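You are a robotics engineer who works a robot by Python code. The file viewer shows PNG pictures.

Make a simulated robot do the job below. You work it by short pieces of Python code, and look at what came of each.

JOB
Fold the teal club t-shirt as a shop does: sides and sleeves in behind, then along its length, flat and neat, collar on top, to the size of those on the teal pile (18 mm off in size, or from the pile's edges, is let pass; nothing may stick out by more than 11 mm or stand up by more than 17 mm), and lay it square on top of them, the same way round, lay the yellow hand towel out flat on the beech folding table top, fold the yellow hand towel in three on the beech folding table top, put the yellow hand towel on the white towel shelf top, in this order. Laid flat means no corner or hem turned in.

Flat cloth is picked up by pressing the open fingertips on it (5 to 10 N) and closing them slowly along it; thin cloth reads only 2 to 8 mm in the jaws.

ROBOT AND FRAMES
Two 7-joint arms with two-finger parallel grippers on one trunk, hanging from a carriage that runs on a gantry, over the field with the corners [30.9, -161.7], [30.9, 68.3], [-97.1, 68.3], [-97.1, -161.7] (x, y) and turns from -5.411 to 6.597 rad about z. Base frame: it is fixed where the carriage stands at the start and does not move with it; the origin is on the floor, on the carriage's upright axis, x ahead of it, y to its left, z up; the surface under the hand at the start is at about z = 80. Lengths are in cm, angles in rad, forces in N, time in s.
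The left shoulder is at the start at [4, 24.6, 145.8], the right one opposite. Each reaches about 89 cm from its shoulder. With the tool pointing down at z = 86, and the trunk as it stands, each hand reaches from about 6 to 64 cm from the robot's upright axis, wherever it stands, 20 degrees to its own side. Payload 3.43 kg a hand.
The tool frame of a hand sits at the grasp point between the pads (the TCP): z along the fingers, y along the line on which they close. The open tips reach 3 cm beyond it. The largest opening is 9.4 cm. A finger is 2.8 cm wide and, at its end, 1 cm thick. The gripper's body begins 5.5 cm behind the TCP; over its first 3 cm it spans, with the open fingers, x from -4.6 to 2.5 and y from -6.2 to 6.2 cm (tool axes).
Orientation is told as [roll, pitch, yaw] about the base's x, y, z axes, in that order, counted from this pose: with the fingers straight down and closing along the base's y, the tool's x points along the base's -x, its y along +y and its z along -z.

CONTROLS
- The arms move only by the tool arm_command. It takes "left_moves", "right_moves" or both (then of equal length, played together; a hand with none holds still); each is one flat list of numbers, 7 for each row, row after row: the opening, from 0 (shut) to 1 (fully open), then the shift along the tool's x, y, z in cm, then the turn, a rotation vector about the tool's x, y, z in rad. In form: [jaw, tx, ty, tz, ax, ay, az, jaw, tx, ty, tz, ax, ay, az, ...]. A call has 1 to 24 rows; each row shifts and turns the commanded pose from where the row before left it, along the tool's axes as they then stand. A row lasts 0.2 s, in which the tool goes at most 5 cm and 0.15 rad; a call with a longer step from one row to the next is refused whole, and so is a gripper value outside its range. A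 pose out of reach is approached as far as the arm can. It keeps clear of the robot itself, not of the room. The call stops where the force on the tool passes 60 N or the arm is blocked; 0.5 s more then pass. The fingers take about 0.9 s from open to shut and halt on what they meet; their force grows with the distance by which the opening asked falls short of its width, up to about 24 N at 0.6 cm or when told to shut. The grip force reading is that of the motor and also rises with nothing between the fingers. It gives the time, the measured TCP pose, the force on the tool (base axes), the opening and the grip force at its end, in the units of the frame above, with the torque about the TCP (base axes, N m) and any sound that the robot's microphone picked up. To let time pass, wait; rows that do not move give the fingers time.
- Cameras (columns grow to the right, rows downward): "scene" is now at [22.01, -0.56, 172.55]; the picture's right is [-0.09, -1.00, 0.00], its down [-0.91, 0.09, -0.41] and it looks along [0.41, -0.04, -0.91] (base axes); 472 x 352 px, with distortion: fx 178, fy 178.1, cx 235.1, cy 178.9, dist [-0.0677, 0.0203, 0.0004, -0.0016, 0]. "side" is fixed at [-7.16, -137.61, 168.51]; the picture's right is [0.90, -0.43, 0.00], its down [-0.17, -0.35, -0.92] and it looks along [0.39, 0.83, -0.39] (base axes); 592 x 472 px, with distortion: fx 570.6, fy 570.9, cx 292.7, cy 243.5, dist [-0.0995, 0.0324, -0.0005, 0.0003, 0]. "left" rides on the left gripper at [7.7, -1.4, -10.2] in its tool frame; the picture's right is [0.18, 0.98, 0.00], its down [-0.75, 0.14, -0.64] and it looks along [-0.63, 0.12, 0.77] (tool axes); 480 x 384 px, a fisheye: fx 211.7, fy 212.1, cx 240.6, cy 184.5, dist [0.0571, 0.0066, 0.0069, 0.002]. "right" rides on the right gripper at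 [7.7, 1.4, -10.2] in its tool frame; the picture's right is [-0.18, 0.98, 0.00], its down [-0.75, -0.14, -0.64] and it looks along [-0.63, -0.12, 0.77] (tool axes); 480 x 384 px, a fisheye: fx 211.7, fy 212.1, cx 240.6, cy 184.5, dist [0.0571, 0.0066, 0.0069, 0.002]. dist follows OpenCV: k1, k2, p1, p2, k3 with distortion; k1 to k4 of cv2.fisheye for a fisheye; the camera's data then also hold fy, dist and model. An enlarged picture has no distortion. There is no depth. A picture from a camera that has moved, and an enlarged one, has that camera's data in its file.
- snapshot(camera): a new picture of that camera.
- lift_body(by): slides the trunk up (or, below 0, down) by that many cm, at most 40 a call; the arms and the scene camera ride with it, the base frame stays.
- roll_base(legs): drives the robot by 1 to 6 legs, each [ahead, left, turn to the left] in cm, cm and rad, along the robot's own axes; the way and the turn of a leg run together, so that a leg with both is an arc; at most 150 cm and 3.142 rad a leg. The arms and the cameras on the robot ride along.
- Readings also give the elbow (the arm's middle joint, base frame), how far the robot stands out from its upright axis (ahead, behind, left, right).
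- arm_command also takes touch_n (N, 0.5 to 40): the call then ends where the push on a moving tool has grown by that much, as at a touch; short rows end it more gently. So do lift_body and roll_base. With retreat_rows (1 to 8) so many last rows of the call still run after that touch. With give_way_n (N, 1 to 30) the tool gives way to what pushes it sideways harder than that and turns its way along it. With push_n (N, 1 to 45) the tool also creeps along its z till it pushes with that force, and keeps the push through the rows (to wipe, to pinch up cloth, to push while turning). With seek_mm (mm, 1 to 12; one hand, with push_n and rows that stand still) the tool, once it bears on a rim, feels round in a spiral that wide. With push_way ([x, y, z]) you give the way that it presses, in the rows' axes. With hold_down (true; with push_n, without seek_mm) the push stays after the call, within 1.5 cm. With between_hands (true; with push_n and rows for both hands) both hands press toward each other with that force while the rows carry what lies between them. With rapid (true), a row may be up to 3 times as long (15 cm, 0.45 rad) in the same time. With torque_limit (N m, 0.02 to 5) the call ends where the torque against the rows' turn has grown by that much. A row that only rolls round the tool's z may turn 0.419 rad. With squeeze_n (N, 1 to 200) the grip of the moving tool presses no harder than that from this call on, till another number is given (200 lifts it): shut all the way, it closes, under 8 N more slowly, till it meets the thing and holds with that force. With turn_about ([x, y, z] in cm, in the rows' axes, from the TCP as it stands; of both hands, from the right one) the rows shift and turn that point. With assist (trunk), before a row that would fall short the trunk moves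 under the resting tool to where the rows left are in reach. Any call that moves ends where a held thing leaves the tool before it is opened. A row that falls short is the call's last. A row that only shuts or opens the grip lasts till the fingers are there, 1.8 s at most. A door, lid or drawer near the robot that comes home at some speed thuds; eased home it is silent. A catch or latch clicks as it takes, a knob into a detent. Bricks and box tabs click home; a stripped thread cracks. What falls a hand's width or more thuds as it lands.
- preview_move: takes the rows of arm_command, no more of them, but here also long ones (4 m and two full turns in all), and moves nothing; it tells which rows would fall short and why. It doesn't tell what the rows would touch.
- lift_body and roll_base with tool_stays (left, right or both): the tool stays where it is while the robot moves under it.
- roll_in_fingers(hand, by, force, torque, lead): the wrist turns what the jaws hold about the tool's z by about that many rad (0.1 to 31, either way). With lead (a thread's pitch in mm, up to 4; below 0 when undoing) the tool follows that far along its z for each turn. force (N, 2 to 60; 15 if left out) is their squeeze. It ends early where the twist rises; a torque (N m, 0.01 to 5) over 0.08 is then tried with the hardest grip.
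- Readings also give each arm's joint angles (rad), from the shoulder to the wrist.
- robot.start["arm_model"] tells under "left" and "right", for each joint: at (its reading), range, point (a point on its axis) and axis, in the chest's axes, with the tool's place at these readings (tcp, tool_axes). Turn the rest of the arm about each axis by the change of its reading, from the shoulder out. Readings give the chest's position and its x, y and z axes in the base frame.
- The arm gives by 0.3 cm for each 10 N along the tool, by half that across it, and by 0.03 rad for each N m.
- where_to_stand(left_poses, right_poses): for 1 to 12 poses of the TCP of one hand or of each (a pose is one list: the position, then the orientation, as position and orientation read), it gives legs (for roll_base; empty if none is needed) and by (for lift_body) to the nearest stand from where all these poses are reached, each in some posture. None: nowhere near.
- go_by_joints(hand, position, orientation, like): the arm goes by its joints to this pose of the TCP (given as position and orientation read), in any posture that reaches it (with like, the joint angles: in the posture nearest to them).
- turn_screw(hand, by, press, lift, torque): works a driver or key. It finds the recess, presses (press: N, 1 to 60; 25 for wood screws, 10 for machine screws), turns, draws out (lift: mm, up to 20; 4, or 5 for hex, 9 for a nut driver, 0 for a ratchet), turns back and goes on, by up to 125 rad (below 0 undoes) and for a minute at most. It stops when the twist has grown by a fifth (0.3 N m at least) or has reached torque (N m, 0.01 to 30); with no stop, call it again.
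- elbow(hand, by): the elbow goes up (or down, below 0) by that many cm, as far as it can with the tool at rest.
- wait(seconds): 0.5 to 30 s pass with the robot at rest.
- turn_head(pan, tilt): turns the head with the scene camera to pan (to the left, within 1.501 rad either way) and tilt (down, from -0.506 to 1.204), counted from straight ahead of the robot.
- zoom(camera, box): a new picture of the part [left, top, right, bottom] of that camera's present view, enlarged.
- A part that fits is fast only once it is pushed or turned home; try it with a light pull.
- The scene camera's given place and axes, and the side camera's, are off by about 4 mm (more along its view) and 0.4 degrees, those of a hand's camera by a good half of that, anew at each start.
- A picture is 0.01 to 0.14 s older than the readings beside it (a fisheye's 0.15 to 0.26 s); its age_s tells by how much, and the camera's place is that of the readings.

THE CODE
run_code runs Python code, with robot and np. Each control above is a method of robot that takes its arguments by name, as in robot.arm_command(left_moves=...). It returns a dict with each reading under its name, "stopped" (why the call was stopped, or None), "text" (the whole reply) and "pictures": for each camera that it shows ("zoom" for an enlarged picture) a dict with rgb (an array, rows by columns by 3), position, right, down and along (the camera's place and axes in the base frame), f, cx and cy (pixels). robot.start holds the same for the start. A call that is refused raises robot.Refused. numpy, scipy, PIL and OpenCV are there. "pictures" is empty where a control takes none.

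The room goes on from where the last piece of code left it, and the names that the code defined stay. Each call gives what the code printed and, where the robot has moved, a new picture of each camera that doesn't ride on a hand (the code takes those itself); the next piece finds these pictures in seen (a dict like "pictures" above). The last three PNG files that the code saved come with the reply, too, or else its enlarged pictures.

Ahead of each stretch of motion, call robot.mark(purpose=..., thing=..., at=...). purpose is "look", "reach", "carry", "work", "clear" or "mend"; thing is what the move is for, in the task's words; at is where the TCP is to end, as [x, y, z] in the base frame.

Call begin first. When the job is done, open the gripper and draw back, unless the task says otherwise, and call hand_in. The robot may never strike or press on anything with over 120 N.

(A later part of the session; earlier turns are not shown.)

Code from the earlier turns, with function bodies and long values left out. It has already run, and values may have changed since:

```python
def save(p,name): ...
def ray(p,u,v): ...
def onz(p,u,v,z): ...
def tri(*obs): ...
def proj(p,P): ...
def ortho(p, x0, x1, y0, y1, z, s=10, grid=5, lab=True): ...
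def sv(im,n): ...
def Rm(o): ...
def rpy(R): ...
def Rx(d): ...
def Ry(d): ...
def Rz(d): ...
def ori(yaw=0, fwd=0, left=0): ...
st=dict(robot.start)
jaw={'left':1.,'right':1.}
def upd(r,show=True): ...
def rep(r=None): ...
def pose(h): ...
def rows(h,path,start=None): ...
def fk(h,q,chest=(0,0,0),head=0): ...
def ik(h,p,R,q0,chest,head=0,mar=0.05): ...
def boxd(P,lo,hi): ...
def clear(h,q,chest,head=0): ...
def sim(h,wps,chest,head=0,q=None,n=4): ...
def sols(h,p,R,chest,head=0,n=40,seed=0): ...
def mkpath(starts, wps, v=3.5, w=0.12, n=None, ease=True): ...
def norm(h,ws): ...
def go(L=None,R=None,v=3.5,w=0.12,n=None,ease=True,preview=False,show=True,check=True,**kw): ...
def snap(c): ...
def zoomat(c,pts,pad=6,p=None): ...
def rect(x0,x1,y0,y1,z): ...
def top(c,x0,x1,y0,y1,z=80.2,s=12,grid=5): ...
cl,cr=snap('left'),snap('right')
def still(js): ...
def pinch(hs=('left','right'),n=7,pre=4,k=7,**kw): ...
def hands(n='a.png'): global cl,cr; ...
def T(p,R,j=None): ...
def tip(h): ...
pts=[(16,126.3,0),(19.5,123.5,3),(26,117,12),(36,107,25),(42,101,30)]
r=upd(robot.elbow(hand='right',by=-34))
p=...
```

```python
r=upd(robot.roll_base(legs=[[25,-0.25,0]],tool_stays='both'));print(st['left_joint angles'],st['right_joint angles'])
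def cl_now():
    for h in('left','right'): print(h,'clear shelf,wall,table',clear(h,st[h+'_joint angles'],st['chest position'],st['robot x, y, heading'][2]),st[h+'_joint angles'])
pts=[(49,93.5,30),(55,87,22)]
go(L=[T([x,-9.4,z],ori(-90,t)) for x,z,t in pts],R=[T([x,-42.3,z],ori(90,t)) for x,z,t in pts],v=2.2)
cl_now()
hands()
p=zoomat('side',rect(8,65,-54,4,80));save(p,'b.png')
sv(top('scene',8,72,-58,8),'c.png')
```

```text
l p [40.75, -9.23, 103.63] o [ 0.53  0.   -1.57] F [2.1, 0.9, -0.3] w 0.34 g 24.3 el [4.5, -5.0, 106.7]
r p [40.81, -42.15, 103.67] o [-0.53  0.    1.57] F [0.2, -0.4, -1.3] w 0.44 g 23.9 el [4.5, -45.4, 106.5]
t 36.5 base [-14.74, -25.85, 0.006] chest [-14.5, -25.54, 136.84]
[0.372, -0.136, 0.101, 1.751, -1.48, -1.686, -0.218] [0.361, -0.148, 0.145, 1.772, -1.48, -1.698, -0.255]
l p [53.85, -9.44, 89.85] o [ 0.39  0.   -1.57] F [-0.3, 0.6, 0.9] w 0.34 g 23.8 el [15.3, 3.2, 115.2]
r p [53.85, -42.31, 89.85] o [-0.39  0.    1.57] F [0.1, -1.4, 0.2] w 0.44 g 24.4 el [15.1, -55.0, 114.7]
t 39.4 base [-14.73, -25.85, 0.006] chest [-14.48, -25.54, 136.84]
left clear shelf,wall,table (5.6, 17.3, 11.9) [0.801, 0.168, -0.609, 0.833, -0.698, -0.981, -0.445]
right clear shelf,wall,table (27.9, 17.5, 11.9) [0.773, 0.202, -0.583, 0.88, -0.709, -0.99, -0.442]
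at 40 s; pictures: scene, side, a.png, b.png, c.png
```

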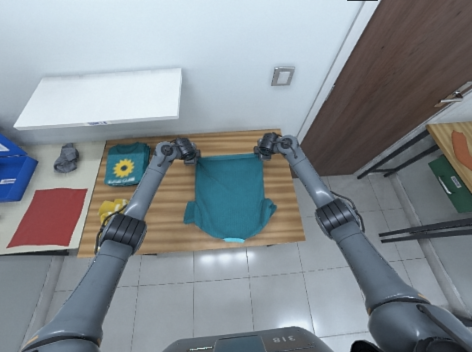

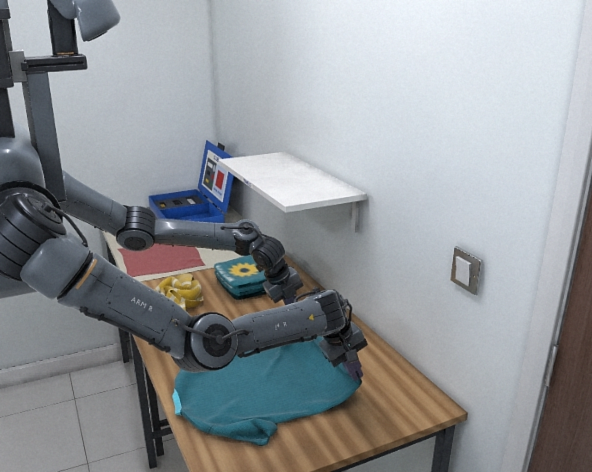

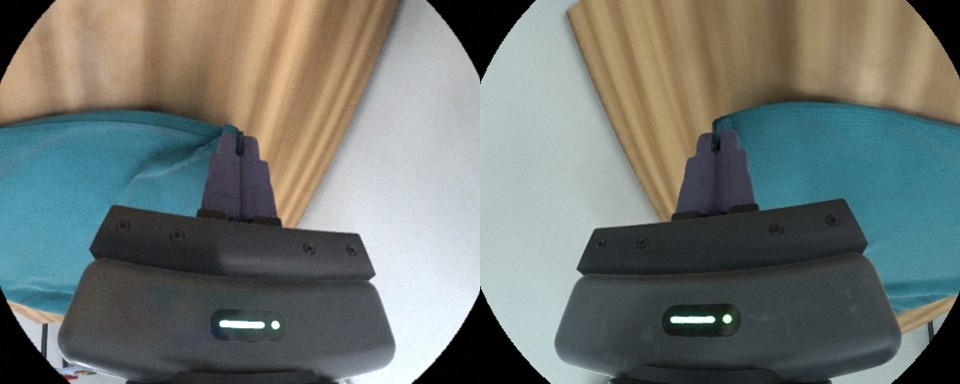

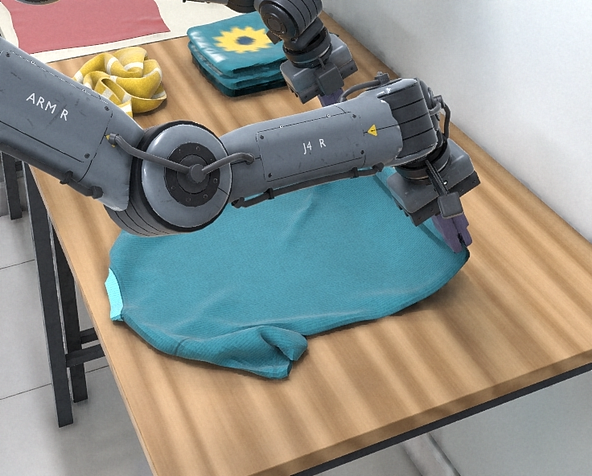

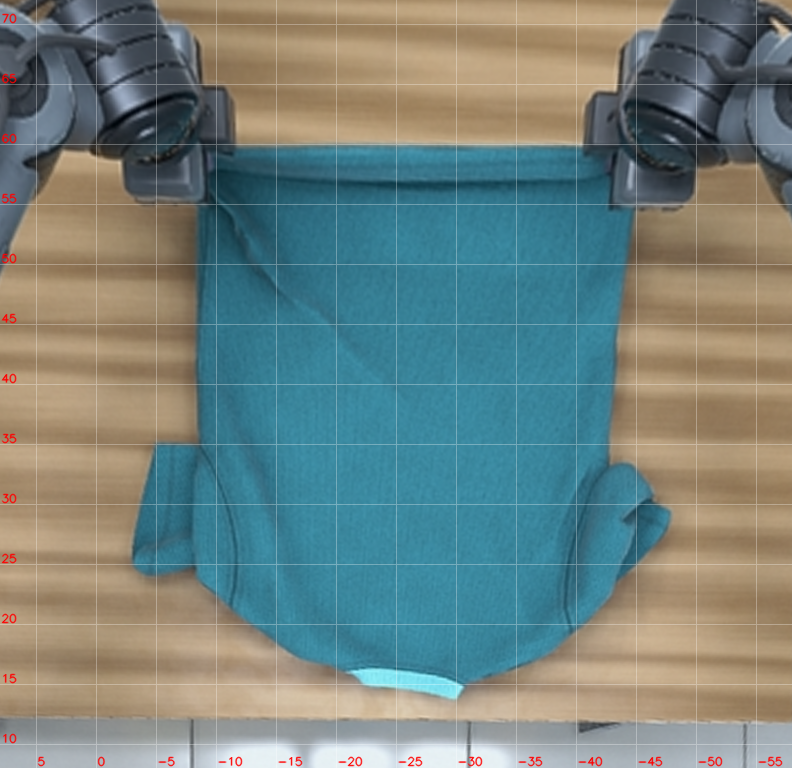

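```python
r=upd(robot.roll_base(legs=[[17,-0.1,0]],tool_stays='both'));print(r['text'][:160]);cl_now()
```

```text
l p [53.93, -9.36, 89.81] o [ 0.39  0.   -1.57] F [2.1, 1.5, 0.5] w 0.34 g 24.0 el [18.8, 8.7, 106.7]
r p [54.01, -42.27, 89.89] o [-0.38  0.    1.57] F [0.4, -0.3, -0.7] w 0.44 g 23.8 el [18.8, -59.7, 106.5]
t 43.4 base [2.62, -25.26, 0.014] chest [2.54, -25.48, 136.84]
time: 43.4
left_position: [53.93, -9.36, 89.81]
left_orientation: [0.386, 0.002, -1.569]
left_ft_force: [2.1, 1.5, 0.5]
left_ft_torque: [-0.29, 0.41, -0.25]
lef
left clear shelf,wall,table (4.8, 17.4, 11.9) [0.309, 0.319, -0.438, 1.618, -1.012, -1.269, -0.11]
right clear shelf,wall,table (27.4, 17.1, 12.0) [0.288, 0.328, -0.391, 1.632, -1.042, -1.269, -0.105]
at 44 s; pictures: scene, side
```

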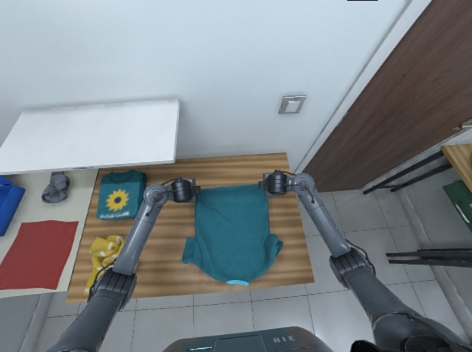

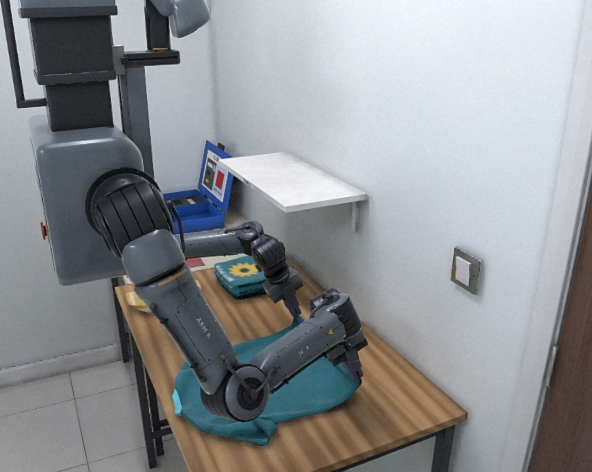

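```python
pts=[(58.5,83.8,16,0),(61,81.6,10,0)]
go(L=[T([x,-9.3,z],ori(-90,t),j) for x,z,t,j in pts],R=[T([x,-42.4,z],ori(90,t),j) for x,z,t,j in pts],v=1.6,w=.06)
cl_now()
robot.mark(purpose='clear',thing='teal club t-shirt hem',at=[64,-9.3,86])
pts=[(62.4,81.5,10,.3)]
go(L=[T([x,-9.3,z],ori(-90,t),j) for x,z,t,j in pts],R=[T([x,-42.4,z],ori(90,t),j) for x,z,t,j in pts],n=4)
hands()
p=zoomat('side',rect(50,68,-48,-30,80));save(p,'b.png')
sv(top('scene',8,72,-58,8),'c.png')
```

```text
l p [60.37, -9.38, 84.5] o [ 0.18  0.   -1.57] F [-0.4, 0.6, 1.2] w 0.34 g 23.4 el [27.2, 4.0, 110.5]
r p [60.36, -42.4, 84.56] o [-0.18 -0.    1.57] F [1.0, -1.2, -0.4] w 0.41 g 24.1 el [27.1, -55.5, 110.1]
t 46.2 base [2.6, -25.26, 0.014] chest [2.48, -25.48, 136.84]
left clear shelf,wall,table (5.7, 9.1, 7.8) [0.588, 0.18, -0.464, 1.023, -0.965, -1.164, -0.284]
right clear shelf,wall,table (28.9, 9.0, 7.9) [0.565, 0.204, -0.424, 1.052, -0.99, -1.168, -0.276]
l p [61.9, -9.22, 84.5] o [ 0.18  0.   -1.57] F [-1.1, 0.6, -0.8] w 2.82 g 0.1 el [28.5, 3.6, 111.4]
r p [61.95, -42.35, 84.42] o [-0.18  0.01  1.57] F [0.8, -0.1, 0.7] w 2.79 g 0.0 el [28.5, -54.9, 111.2]
t 47.5 base [2.6, -25.26, 0.014] chest [2.5, -25.47, 136.84]
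at 48 s; pictures: scene, side, a.png, b.png, c.png
```

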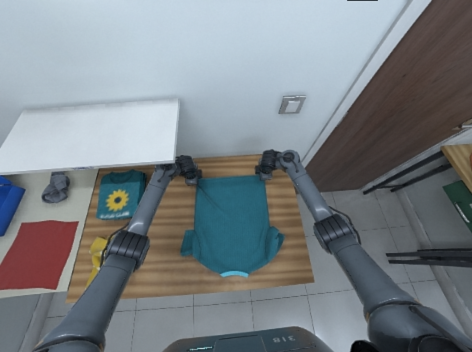

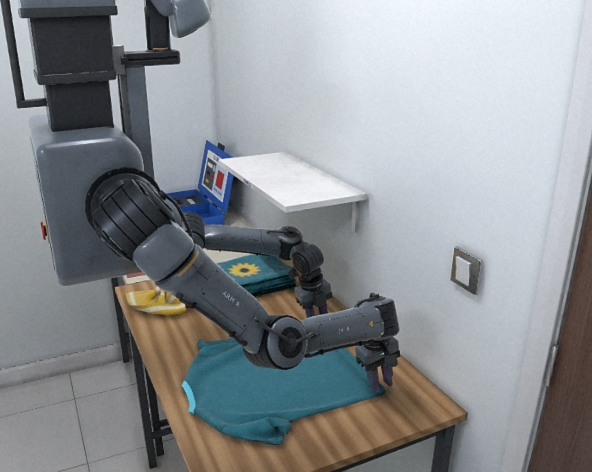

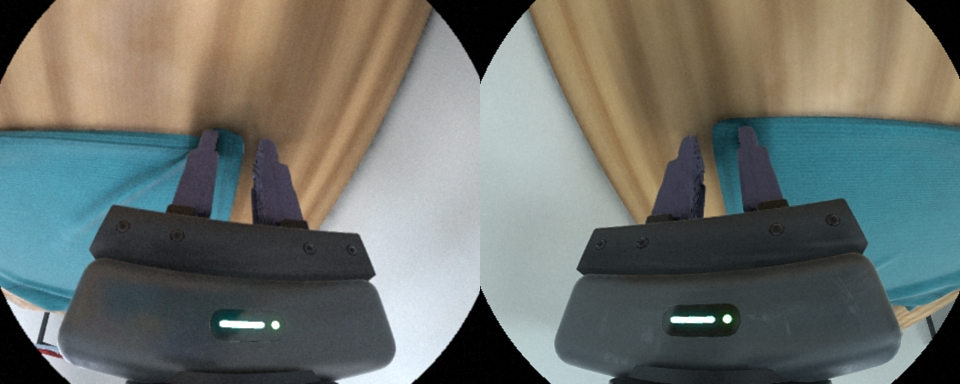

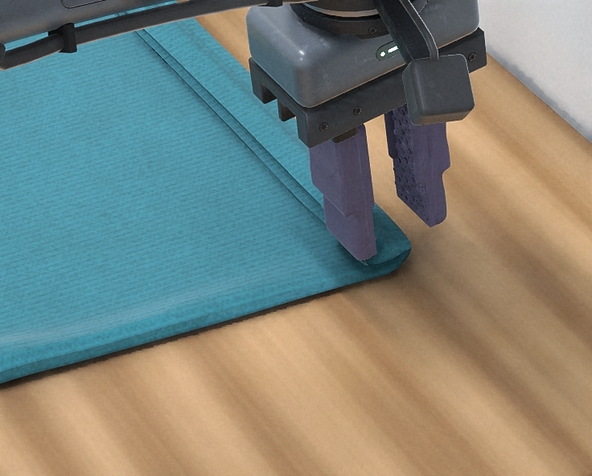

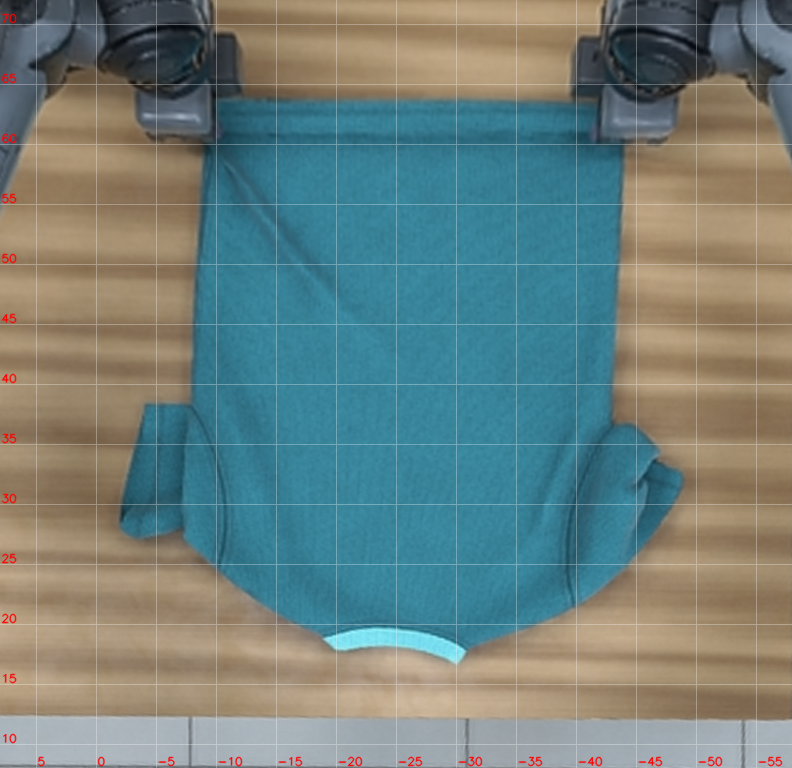

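```python
p=zoomat('side',rect(57,66,-45,-40,80)+[[60,-42,83]],3);save(p,'b.png');B=p
print(B['f'])
for x in (59,60,61,62,63): print(x,proj(B,[[x,-43.6,80],[x,-43.6,81]]).round().tolist())
p1=robot.zoom(camera='left',box=[170,100,290,200])['pictures']['zoom'];p2=robot.zoom(camera='right',box=[190,90,310,190])['pictures']['zoom']
sv(np.hstack([p1['rgb'],p2['rgb']]),'a.png')
sv(np.hstack([ortho(p1,55,68,-16,-4,80.8,36,1),ortho(p2,55,68,-48,-36,80.8,36,1)]),'c.png')
```

```text
6909.9
59 [[219.0, 297.0], [221.0, 256.0]]
60 [[261.0, 283.0], [264.0, 242.0]]
61 [[303.0, 270.0], [306.0, 229.0]]
62 [[344.0, 256.0], [347.0, 216.0]]
63 [[386.0, 243.0], [389.0, 203.0]]
at 48 s; pictures: b.png, a.png, c.png
```

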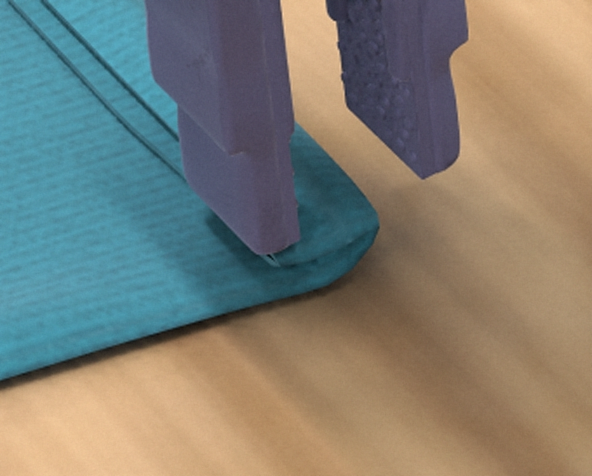

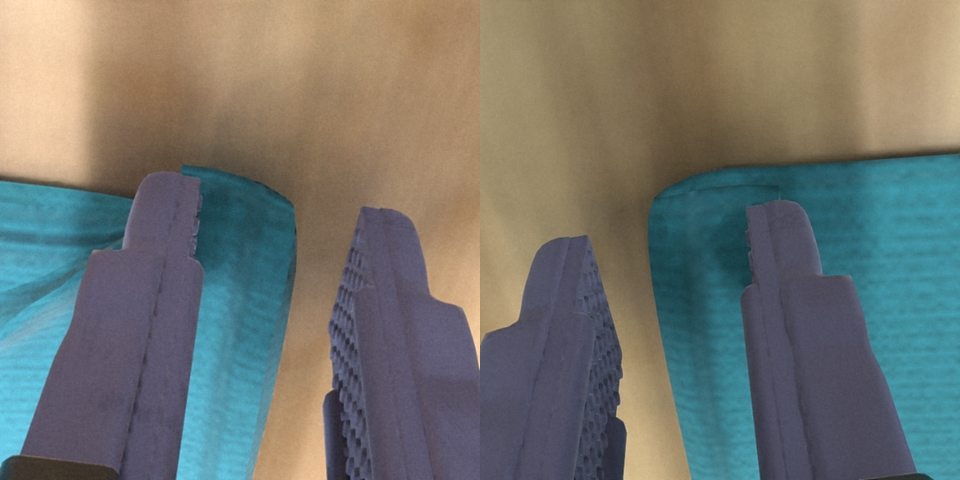

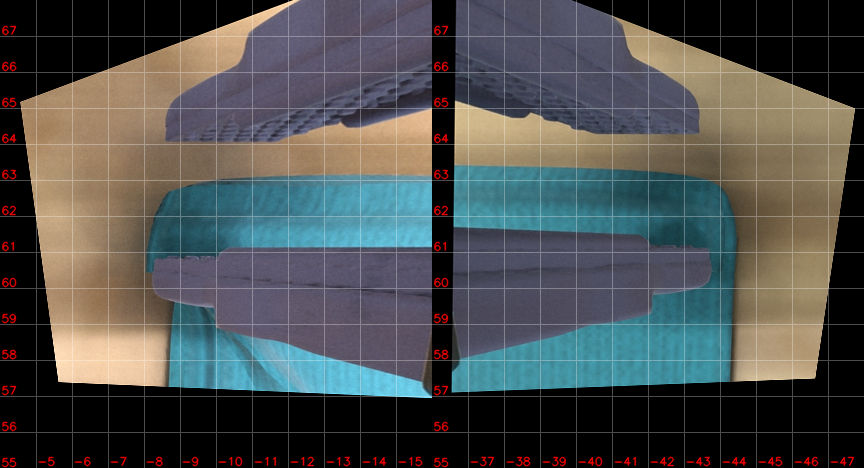

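```python
robot.mark(purpose='mend',thing='teal club t-shirt hem: sweep it open',at=[68,-9.6,85])
pts=[(61.0,81.4,10),(60.9,80.8,10),(63,80.78,10),(66,80.78,11),(68.2,80.85,12),(68.6,82.5,14)]
go(L=[T([x,-9.9,z],ori(-90,t)) for x,z,t in pts],R=[T([x,-42.3,z],ori(90,t)) for x,z,t in pts],v=.8,w=.06)
cl_now()
hands()
p=zoomat('side',rect(50,70,-48,-30,80));save(p,'b.png')
sv(top('scene',8,72,-58,8),'c.png')
```

```text
l p [67.91, -9.85, 85.32] o [ 0.24 -0.   -1.57] F [0.2, 0.4, -0.7] w 2.82 g 0.0 el [32.6, 1.1, 115.4]
r p [67.84, -42.37, 85.44] o [-0.24 -0.01  1.57] F [0.3, -1.0, -0.1] w 2.79 g 0.0 el [32.5, -53.2, 114.8]
t 51.2 base [2.6, -25.26, 0.014] chest [2.48, -25.47, 136.84]
left clear shelf,wall,table (2.1, 2.1, 8.3) [0.812, 0.101, -0.569, 0.654, -0.724, -0.986, -0.487]
right clear shelf,wall,table (28.6, 1.9, 8.5) [0.784, 0.148, -0.532, 0.71, -0.766, -0.997, -0.473]
at 51 s; pictures: scene, side, a.png, b.png, c.png
```

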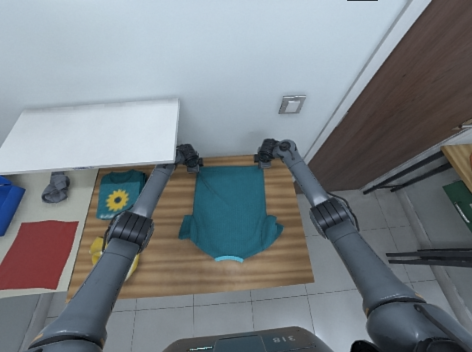

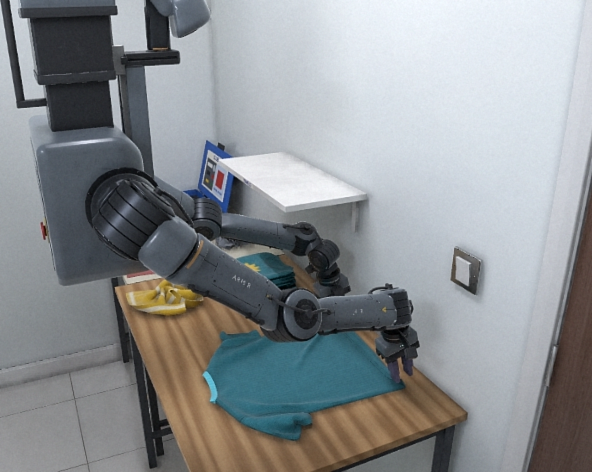

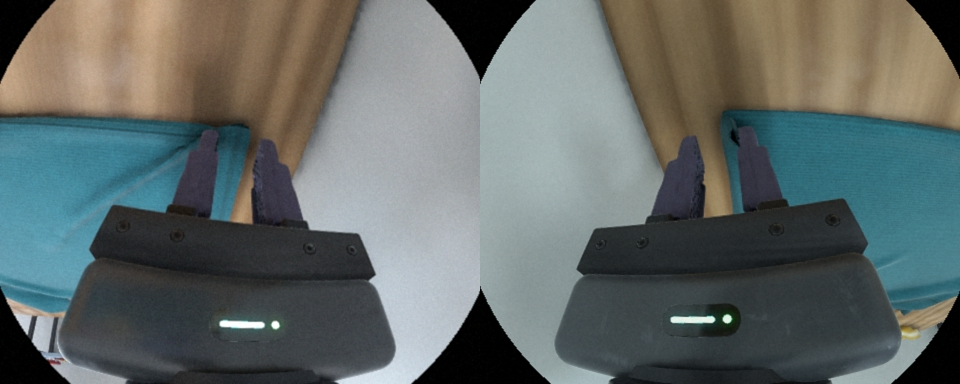

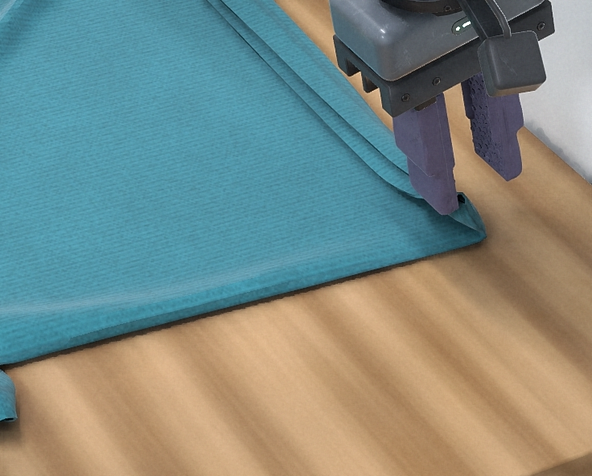

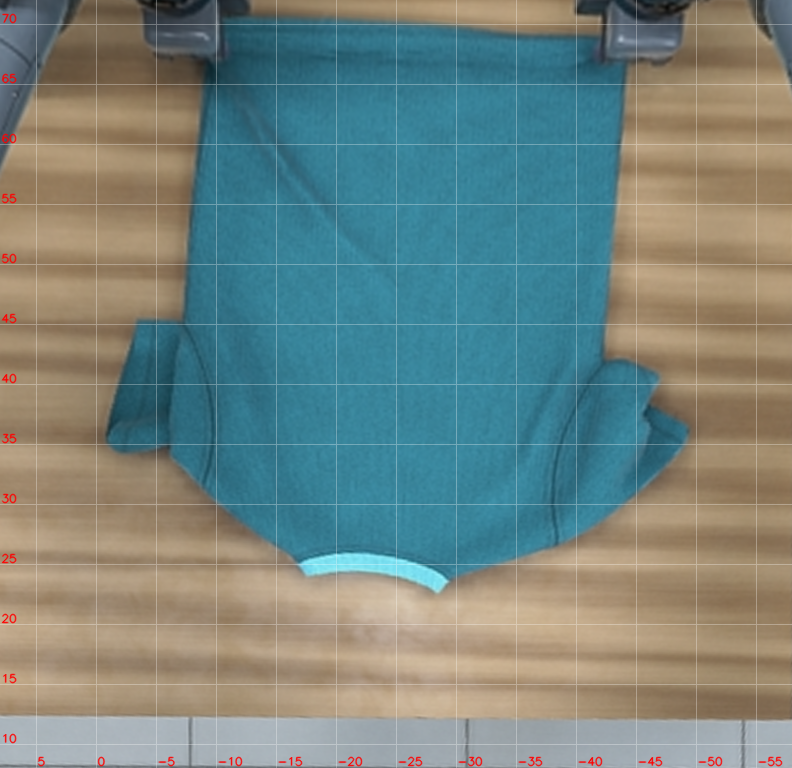

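```python
sv(np.hstack([top('scene',20,50,-20,4,80.4,22,2),top('scene',20,50,-54,-30,80.4,22,2)]),'a.png')
p=zoomat('side',rect(22,46,-52,-30,80),3);save(p,'b.png')
p=zoomat('side',rect(22,46,-20,2,80),3);save(p,'c.png')
```

```text
at 51 s; pictures: a.png, b.png, c.png
```

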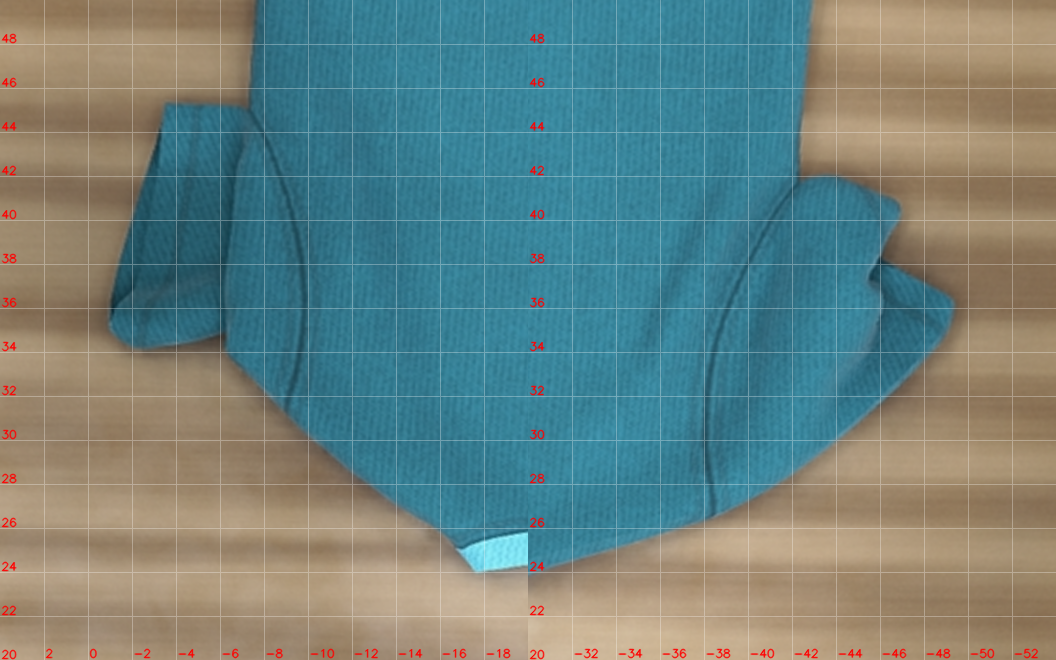

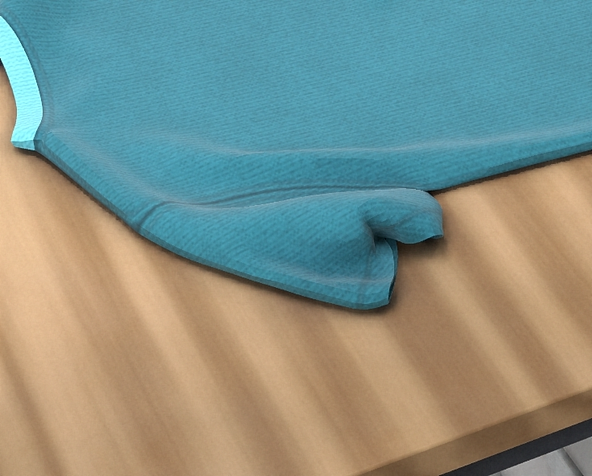

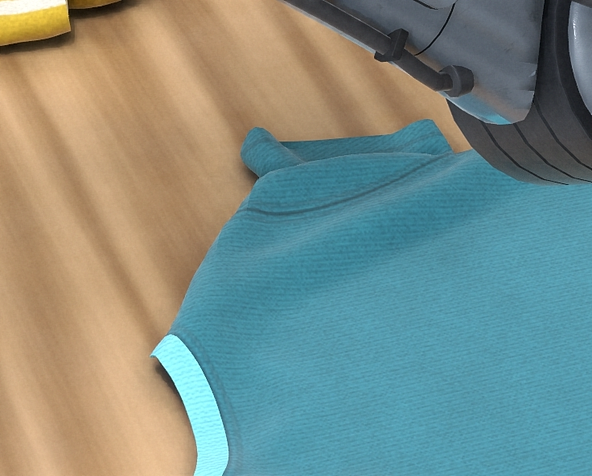

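```python
robot.mark(purpose='reach',thing='teal club t-shirt sleeves',at=[39,-3.5,84])
go(L=[T([66,-9.9,83.5],ori(-90,22)),T([54,-7,84.5],ori(-90,20),.33),([39,-3.4,88.5],ori(-90,0),.36)],
   R=[T([66,-42.5,84],ori(90,20)),T([53,-45,86],ori(90,15),.33),([35.5,-47.3,88.5],ori(90,0),.36)],v=3.2)
cl_now()
hands()
sv(np.hstack([ortho(cl,28,48,-12,6,80.4,25,2),ortho(cr,26,46,-56,-38,80.4,25,2)]),'b.png')
sv(top('scene',8,76,-58,8),'c.png')
```

```text
l p [38.94, -3.36, 88.49] o [ 0.    0.   -1.57] F [0.3, -0.4, 0.5] w 3.43 g 0.0 el [3.5, -4.3, 103.1]
r p [35.44, -47.18, 88.3] o [-0.01  0.    1.57] F [1.8, -0.9, -1.2] w 3.37 g 0.1 el [0.2, -45.4, 103.7]
t 56.5 base [2.6, -25.26, 0.014] chest [2.49, -25.46, 136.8]
left clear shelf,wall,table (10.3, 29.1, 12.7) [-0.173, -0.11, 0.08, 1.958, -0.435, -1.796, -1.258]
right clear shelf,wall,table (35.0, 32.4, 12.5) [-0.284, -0.152, 0.131, 2.054, -0.567, -1.773, -1.176]
at 56 s; pictures: scene, side, a.png, b.png, c.png
```

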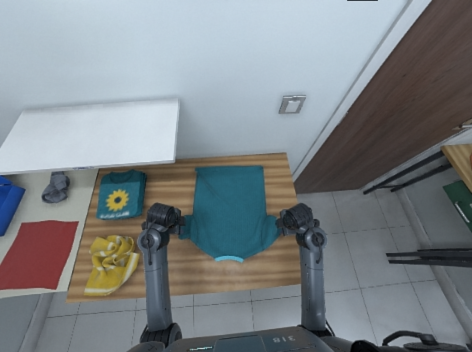

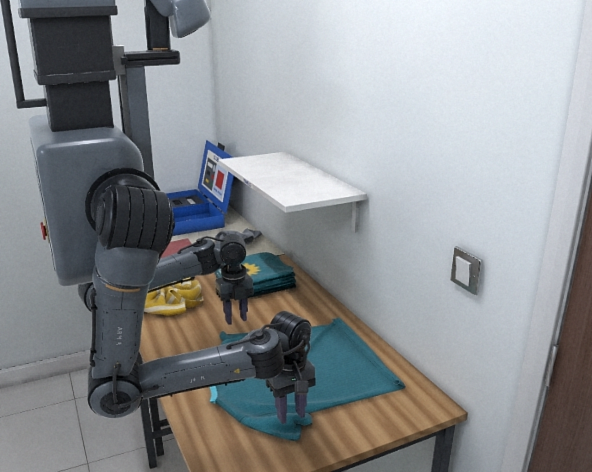

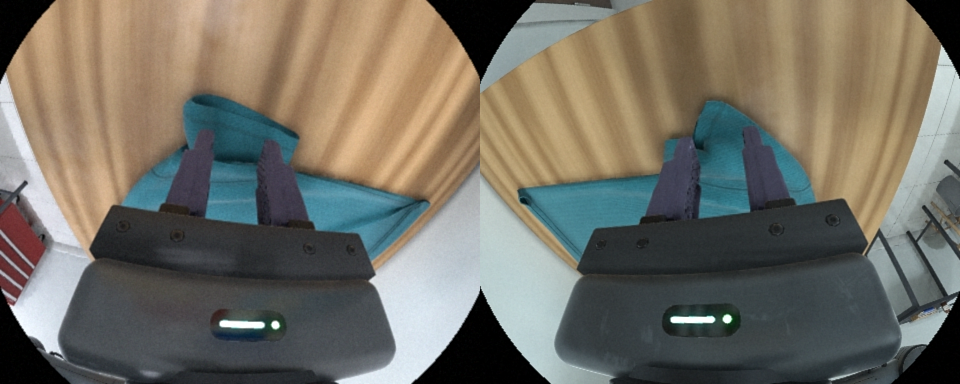

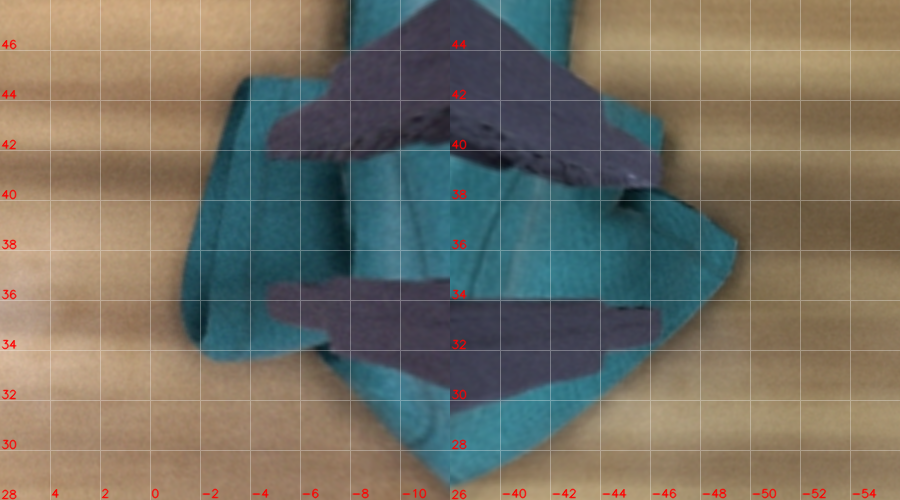

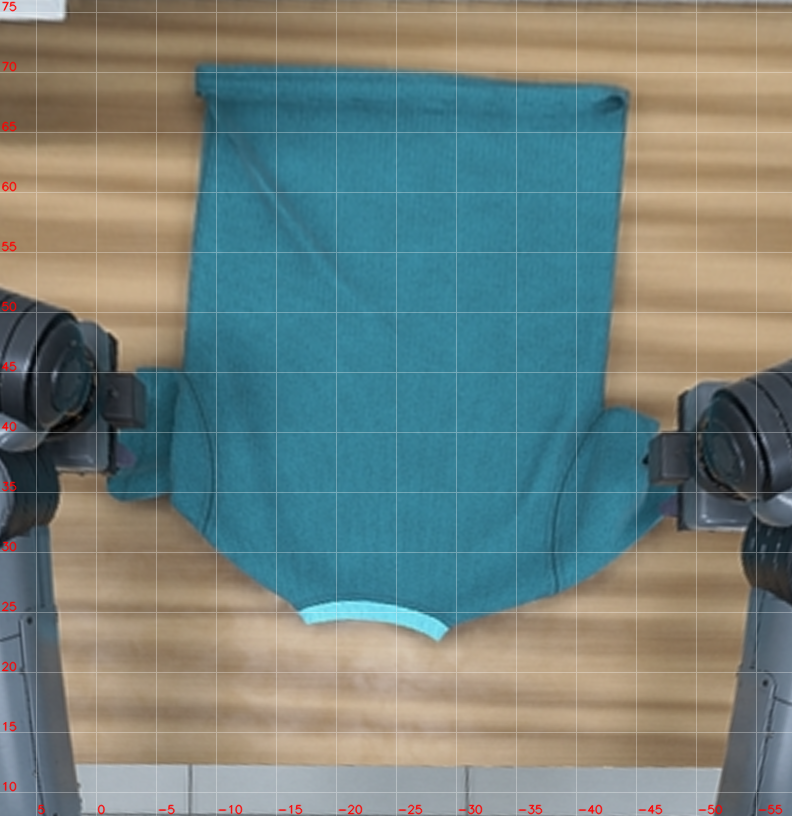

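```python
go(L=[([38.6,-3.5,83.7],None,.32)],R=[([35.3,-47.4,83.7],None,.28)],v=1.6,show=False)
r=pinch(n=6,pre=3,k=5)
robot.mark(purpose='mend',thing='teal club t-shirt: pull the sleeves out flat',at=[38.5,1,86])
go(L=[([38.6,-2.5,85.5],),([38.6,1.0,86.5],)],R=[([34.8,-47.8,85.5],),([32.5,-49.2,86.5],)],v=1.2)
hands()
sv(top('scene',8,76,-58,8),'c.png')
p=zoomat('side',rect(20,48,-54,4,80),3);save(p,'b.png')
```

```text
l p [38.75, -3.49, 83.26] o [ 0.    0.   -1.57] F [0.3, -0.7, 5.5] w 0.34 g 24.0 el [3.0, -2.0, 103.0]
r p [35.49, -47.41, 83.26] o [-0.01 -0.    1.57] F [-0.3, 0.1, 7.0] w 0.37 g 5.8 el [0.0, -48.5, 103.5]
t 66.5 base [2.6, -25.26, 0.014] chest [2.52, -25.47, 136.81]
l p [38.51, 0.95, 86.25] o [ 0.   -0.   -1.57] F [0.0, -0.6, 0.3] w 0.34 g 24.1 el [3.3, -4.0, 103.1]
r p [32.37, -49.15, 86.3] o [-0.01  0.    1.57] F [1.1, 0.8, -0.3] w 0.37 g 5.7 el [-2.8, -45.7, 104.4]
t 68.5 base [2.6, -25.26, 0.014] chest [2.49, -25.47, 136.8]
at 69 s; pictures: scene, side, a.png, c.png, b.png
```

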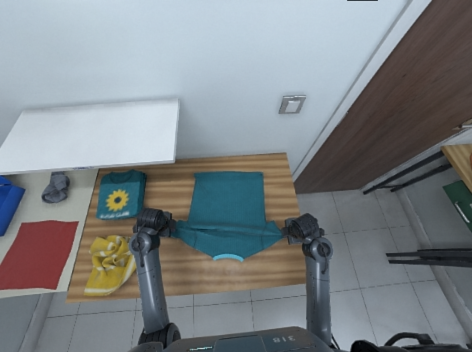

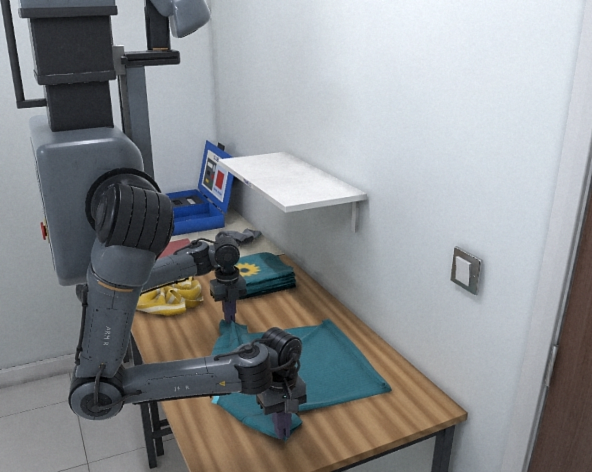

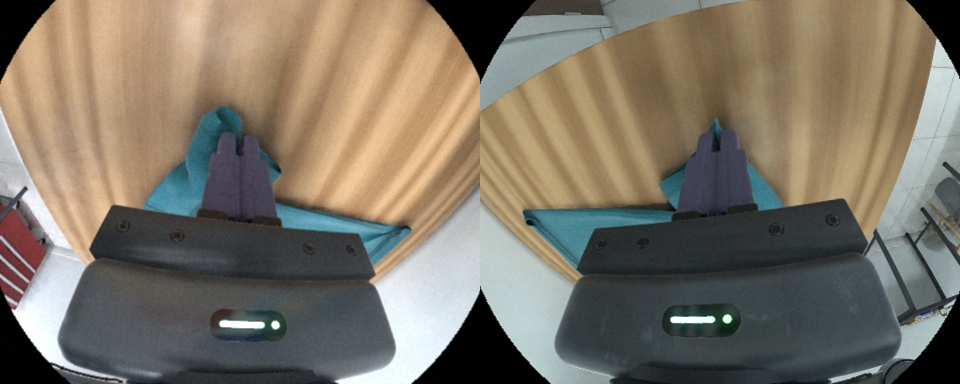

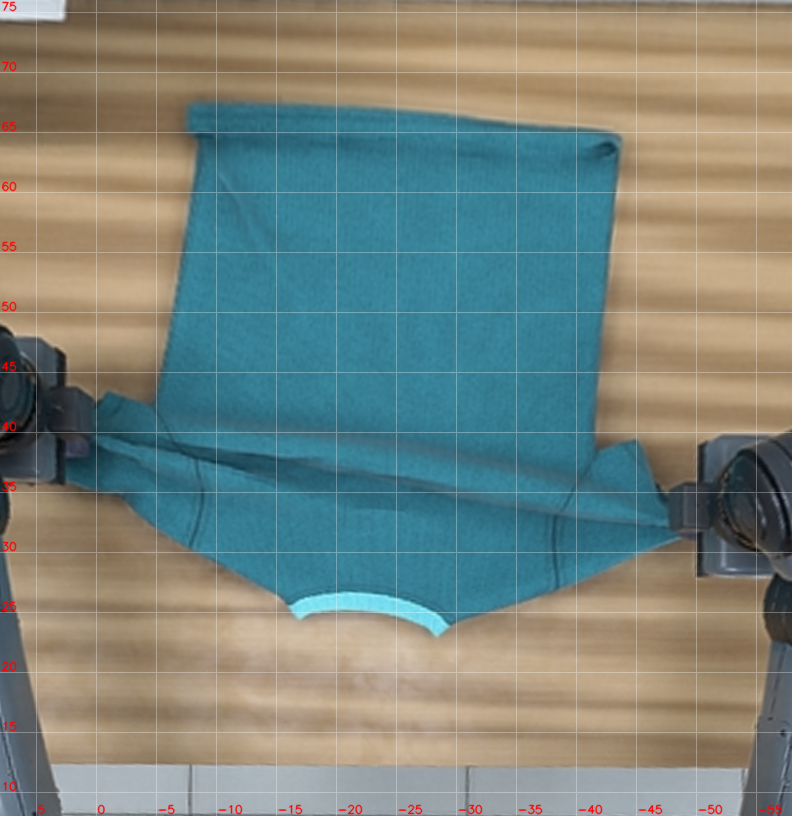

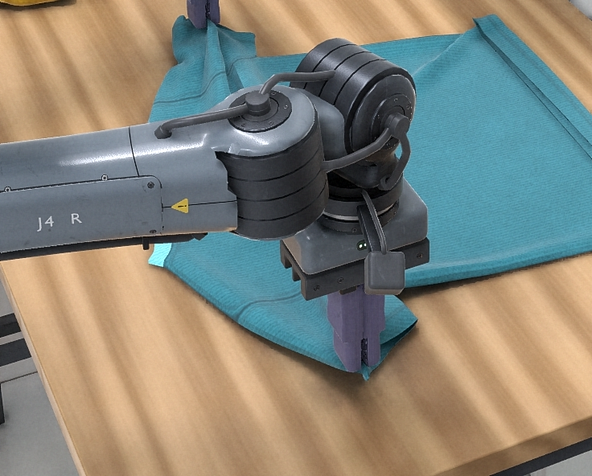

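```python
go(L=[([38.4,1.0,83.45],)],R=[([32.6,-49.3,83.45],)],v=1.2,show=False)
robot.mark(purpose='clear',thing='teal club t-shirt sleeves',at=[38.4,1,88])
r=upd(robot.arm_command(left_moves=still([.1,.2,.3,.36,.36]),right_moves=still([.1,.2,.3,.32,.32])));jaw.update(left=.36,right=.32)
robot.mark(purpose='reach',thing='teal club t-shirt shoulders',at=[31,-9.5,84])
go(L=[([38.4,1.0,86],),([35,-4,89],None,.3),([31.5,-9.5,88],ori(-90),.2)],R=[([32.6,-49.3,86],),([30,-43,89],None,.3),([28,-36,88],ori(90),.2)],v=2.5)
hands()
sv(top('scene',8,76,-58,8),'c.png')
sv(np.hstack([ortho(cl,20,46,-18,8,80.4,20,2),ortho(cr,18,44,-56,-30,80.4,20,2)]),'b.png')
```

```text
l p [38.37, 1.0, 83.48] o [ 0.   -0.   -1.57] F [0.4, 1.2, 1.1] w 3.37 g 0.1 el [2.9, -2.7, 103.0]
r p [32.57, -49.34, 83.47] o [-0.01  0.    1.56] F [1.5, -0.6, 0.5] w 2.86 g 0.1 el [-2.7, -47.7, 104.2]
t 77.5 base [2.6, -25.26, 0.014] chest [2.49, -25.47, 136.8]
l p [31.5, -9.46, 87.99] o [-0.    0.   -1.57] F [0.0, 1.8, 0.8] w 1.87 g 0.0 el [-3.2, -2.5, 104.2]
r p [28.03, -35.99, 87.94] o [0.01 0.   1.57] F [1.3, -1.4, 0.5] w 1.94 g 0.1 el [-4.1, -49.8, 104.5]
t 80.1 base [2.6, -25.26, 0.014] chest [2.49, -25.46, 136.8]
at 80 s; pictures: scene, side, a.png, c.png, b.png
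```

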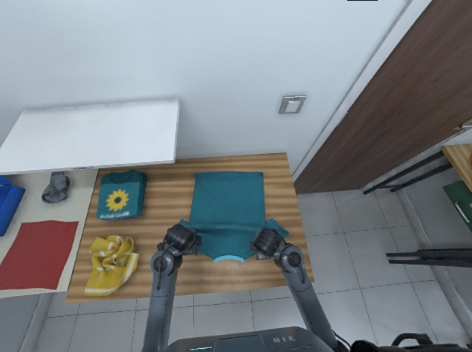

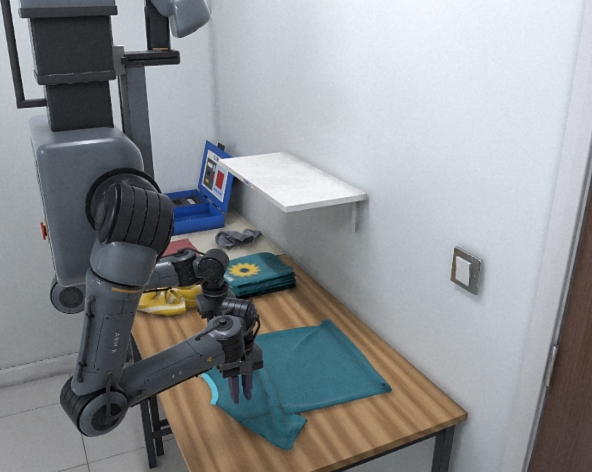

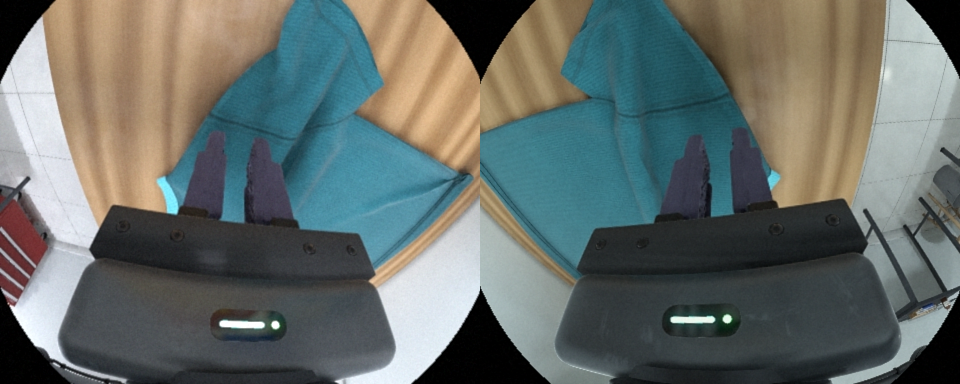

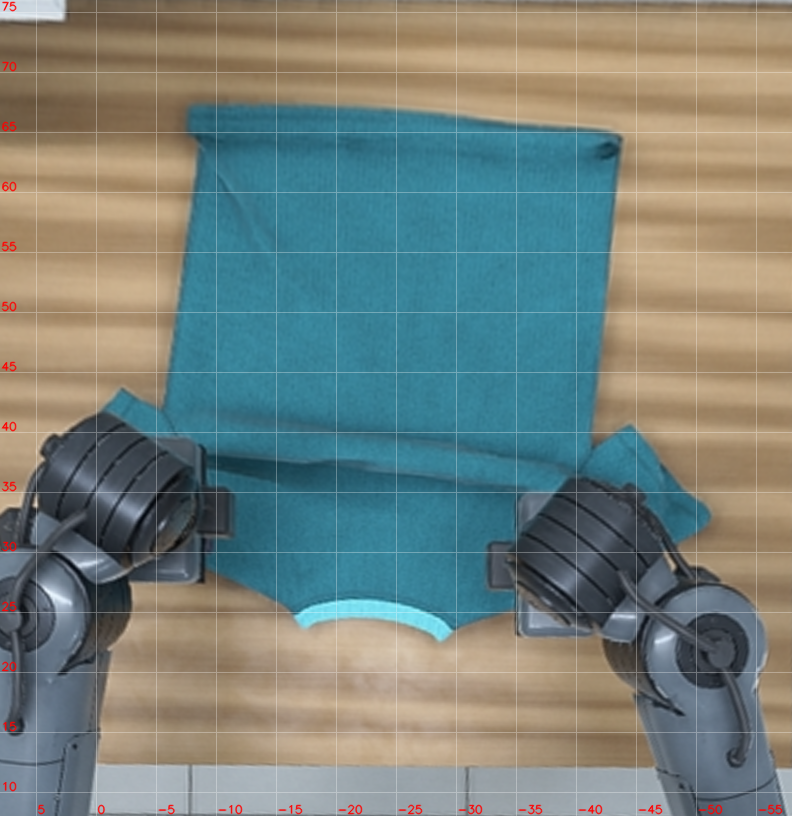

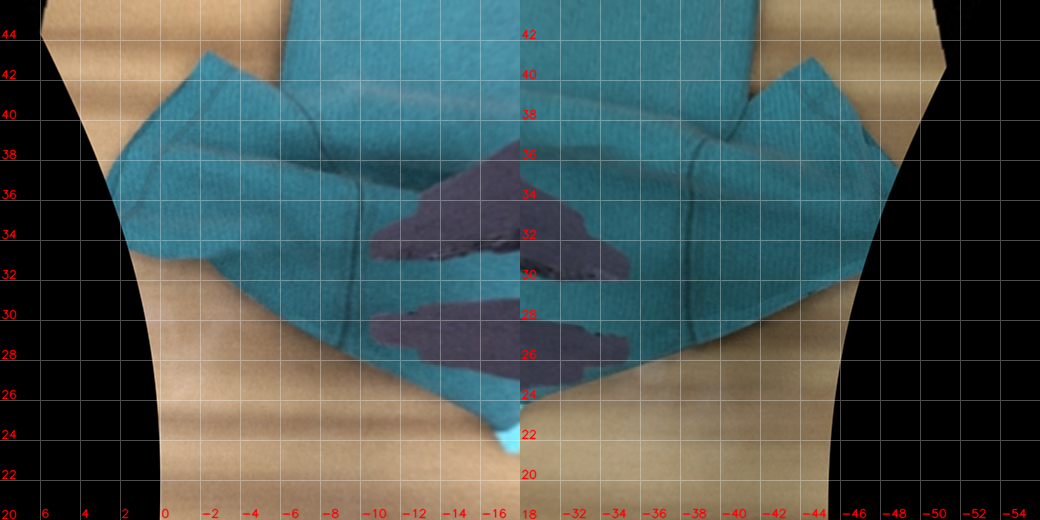

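```python
go(L=[([30.9,-9.3,83.5],None,.2)],R=[([28.4,-37.0,83.5],None,.2)],v=1.6,show=False)
robot.mark(purpose='mend',thing='teal club t-shirt: slide it back flat and straight',at=[20.2,-9,83.3])
r=upd(robot.arm_command(left_moves=still([.2]*3),right_moves=still([.2]*3),push_n=5))
zl,zr=pose('left')[0][2],pose('right')[0][2]
go(L=[([20.2,-9.2,zl],)],R=[([19.3,-38.2,zr],)],v=1.1,push_n=5)
cl_now()
hands()
sv(top('scene',8,76,-58,8),'c.png')
p=zoomat('side',rect(12,66,-54,4,80),3);save(p,'b.png')
```

```text
l p [30.95, -9.38, 83.3] o [-0.    0.   -1.57] F [0.4, 1.6, 3.2] w 1.87 g 0.1 el [-3.2, 0.3, 104.1]
r p [28.41, -36.97, 83.27] o [0.   0.   1.58] F [-0.5, -1.5, 4.4] w 1.84 g 0.0 el [-2.8, -52.7, 104.3]
t 83.0 base [2.6, -25.26, 0.014] chest [2.49, -25.48, 136.82]
l p [20.36, -9.21, 83.26] o [ 0.    0.   -1.57] F [3.7, -0.7, 5.3] w 1.87 g 0.0 el [-10.4, 8.0, 108.5]
r p [19.48, -38.19, 83.26] o [0.   0.   1.57] F [3.6, 0.9, 5.8] w 1.84 g 0.1 el [-7.2, -60.6, 107.6]
t 86.0 base [2.6, -25.26, 0.014] chest [2.54, -25.47, 136.81]
left clear shelf,wall,table (28.8, 47.7, 7.4) [-0.62, 0.297, -0.323, 2.164, -0.44, -1.478, -0.71]
right clear shelf,wall,table (38.7, 48.5, 7.4) [-0.536, 0.356, -0.468, 2.142, -0.562, -1.503, -0.428]
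at 86 s; pictures: scene, side, a.png, c.png, b.png
```

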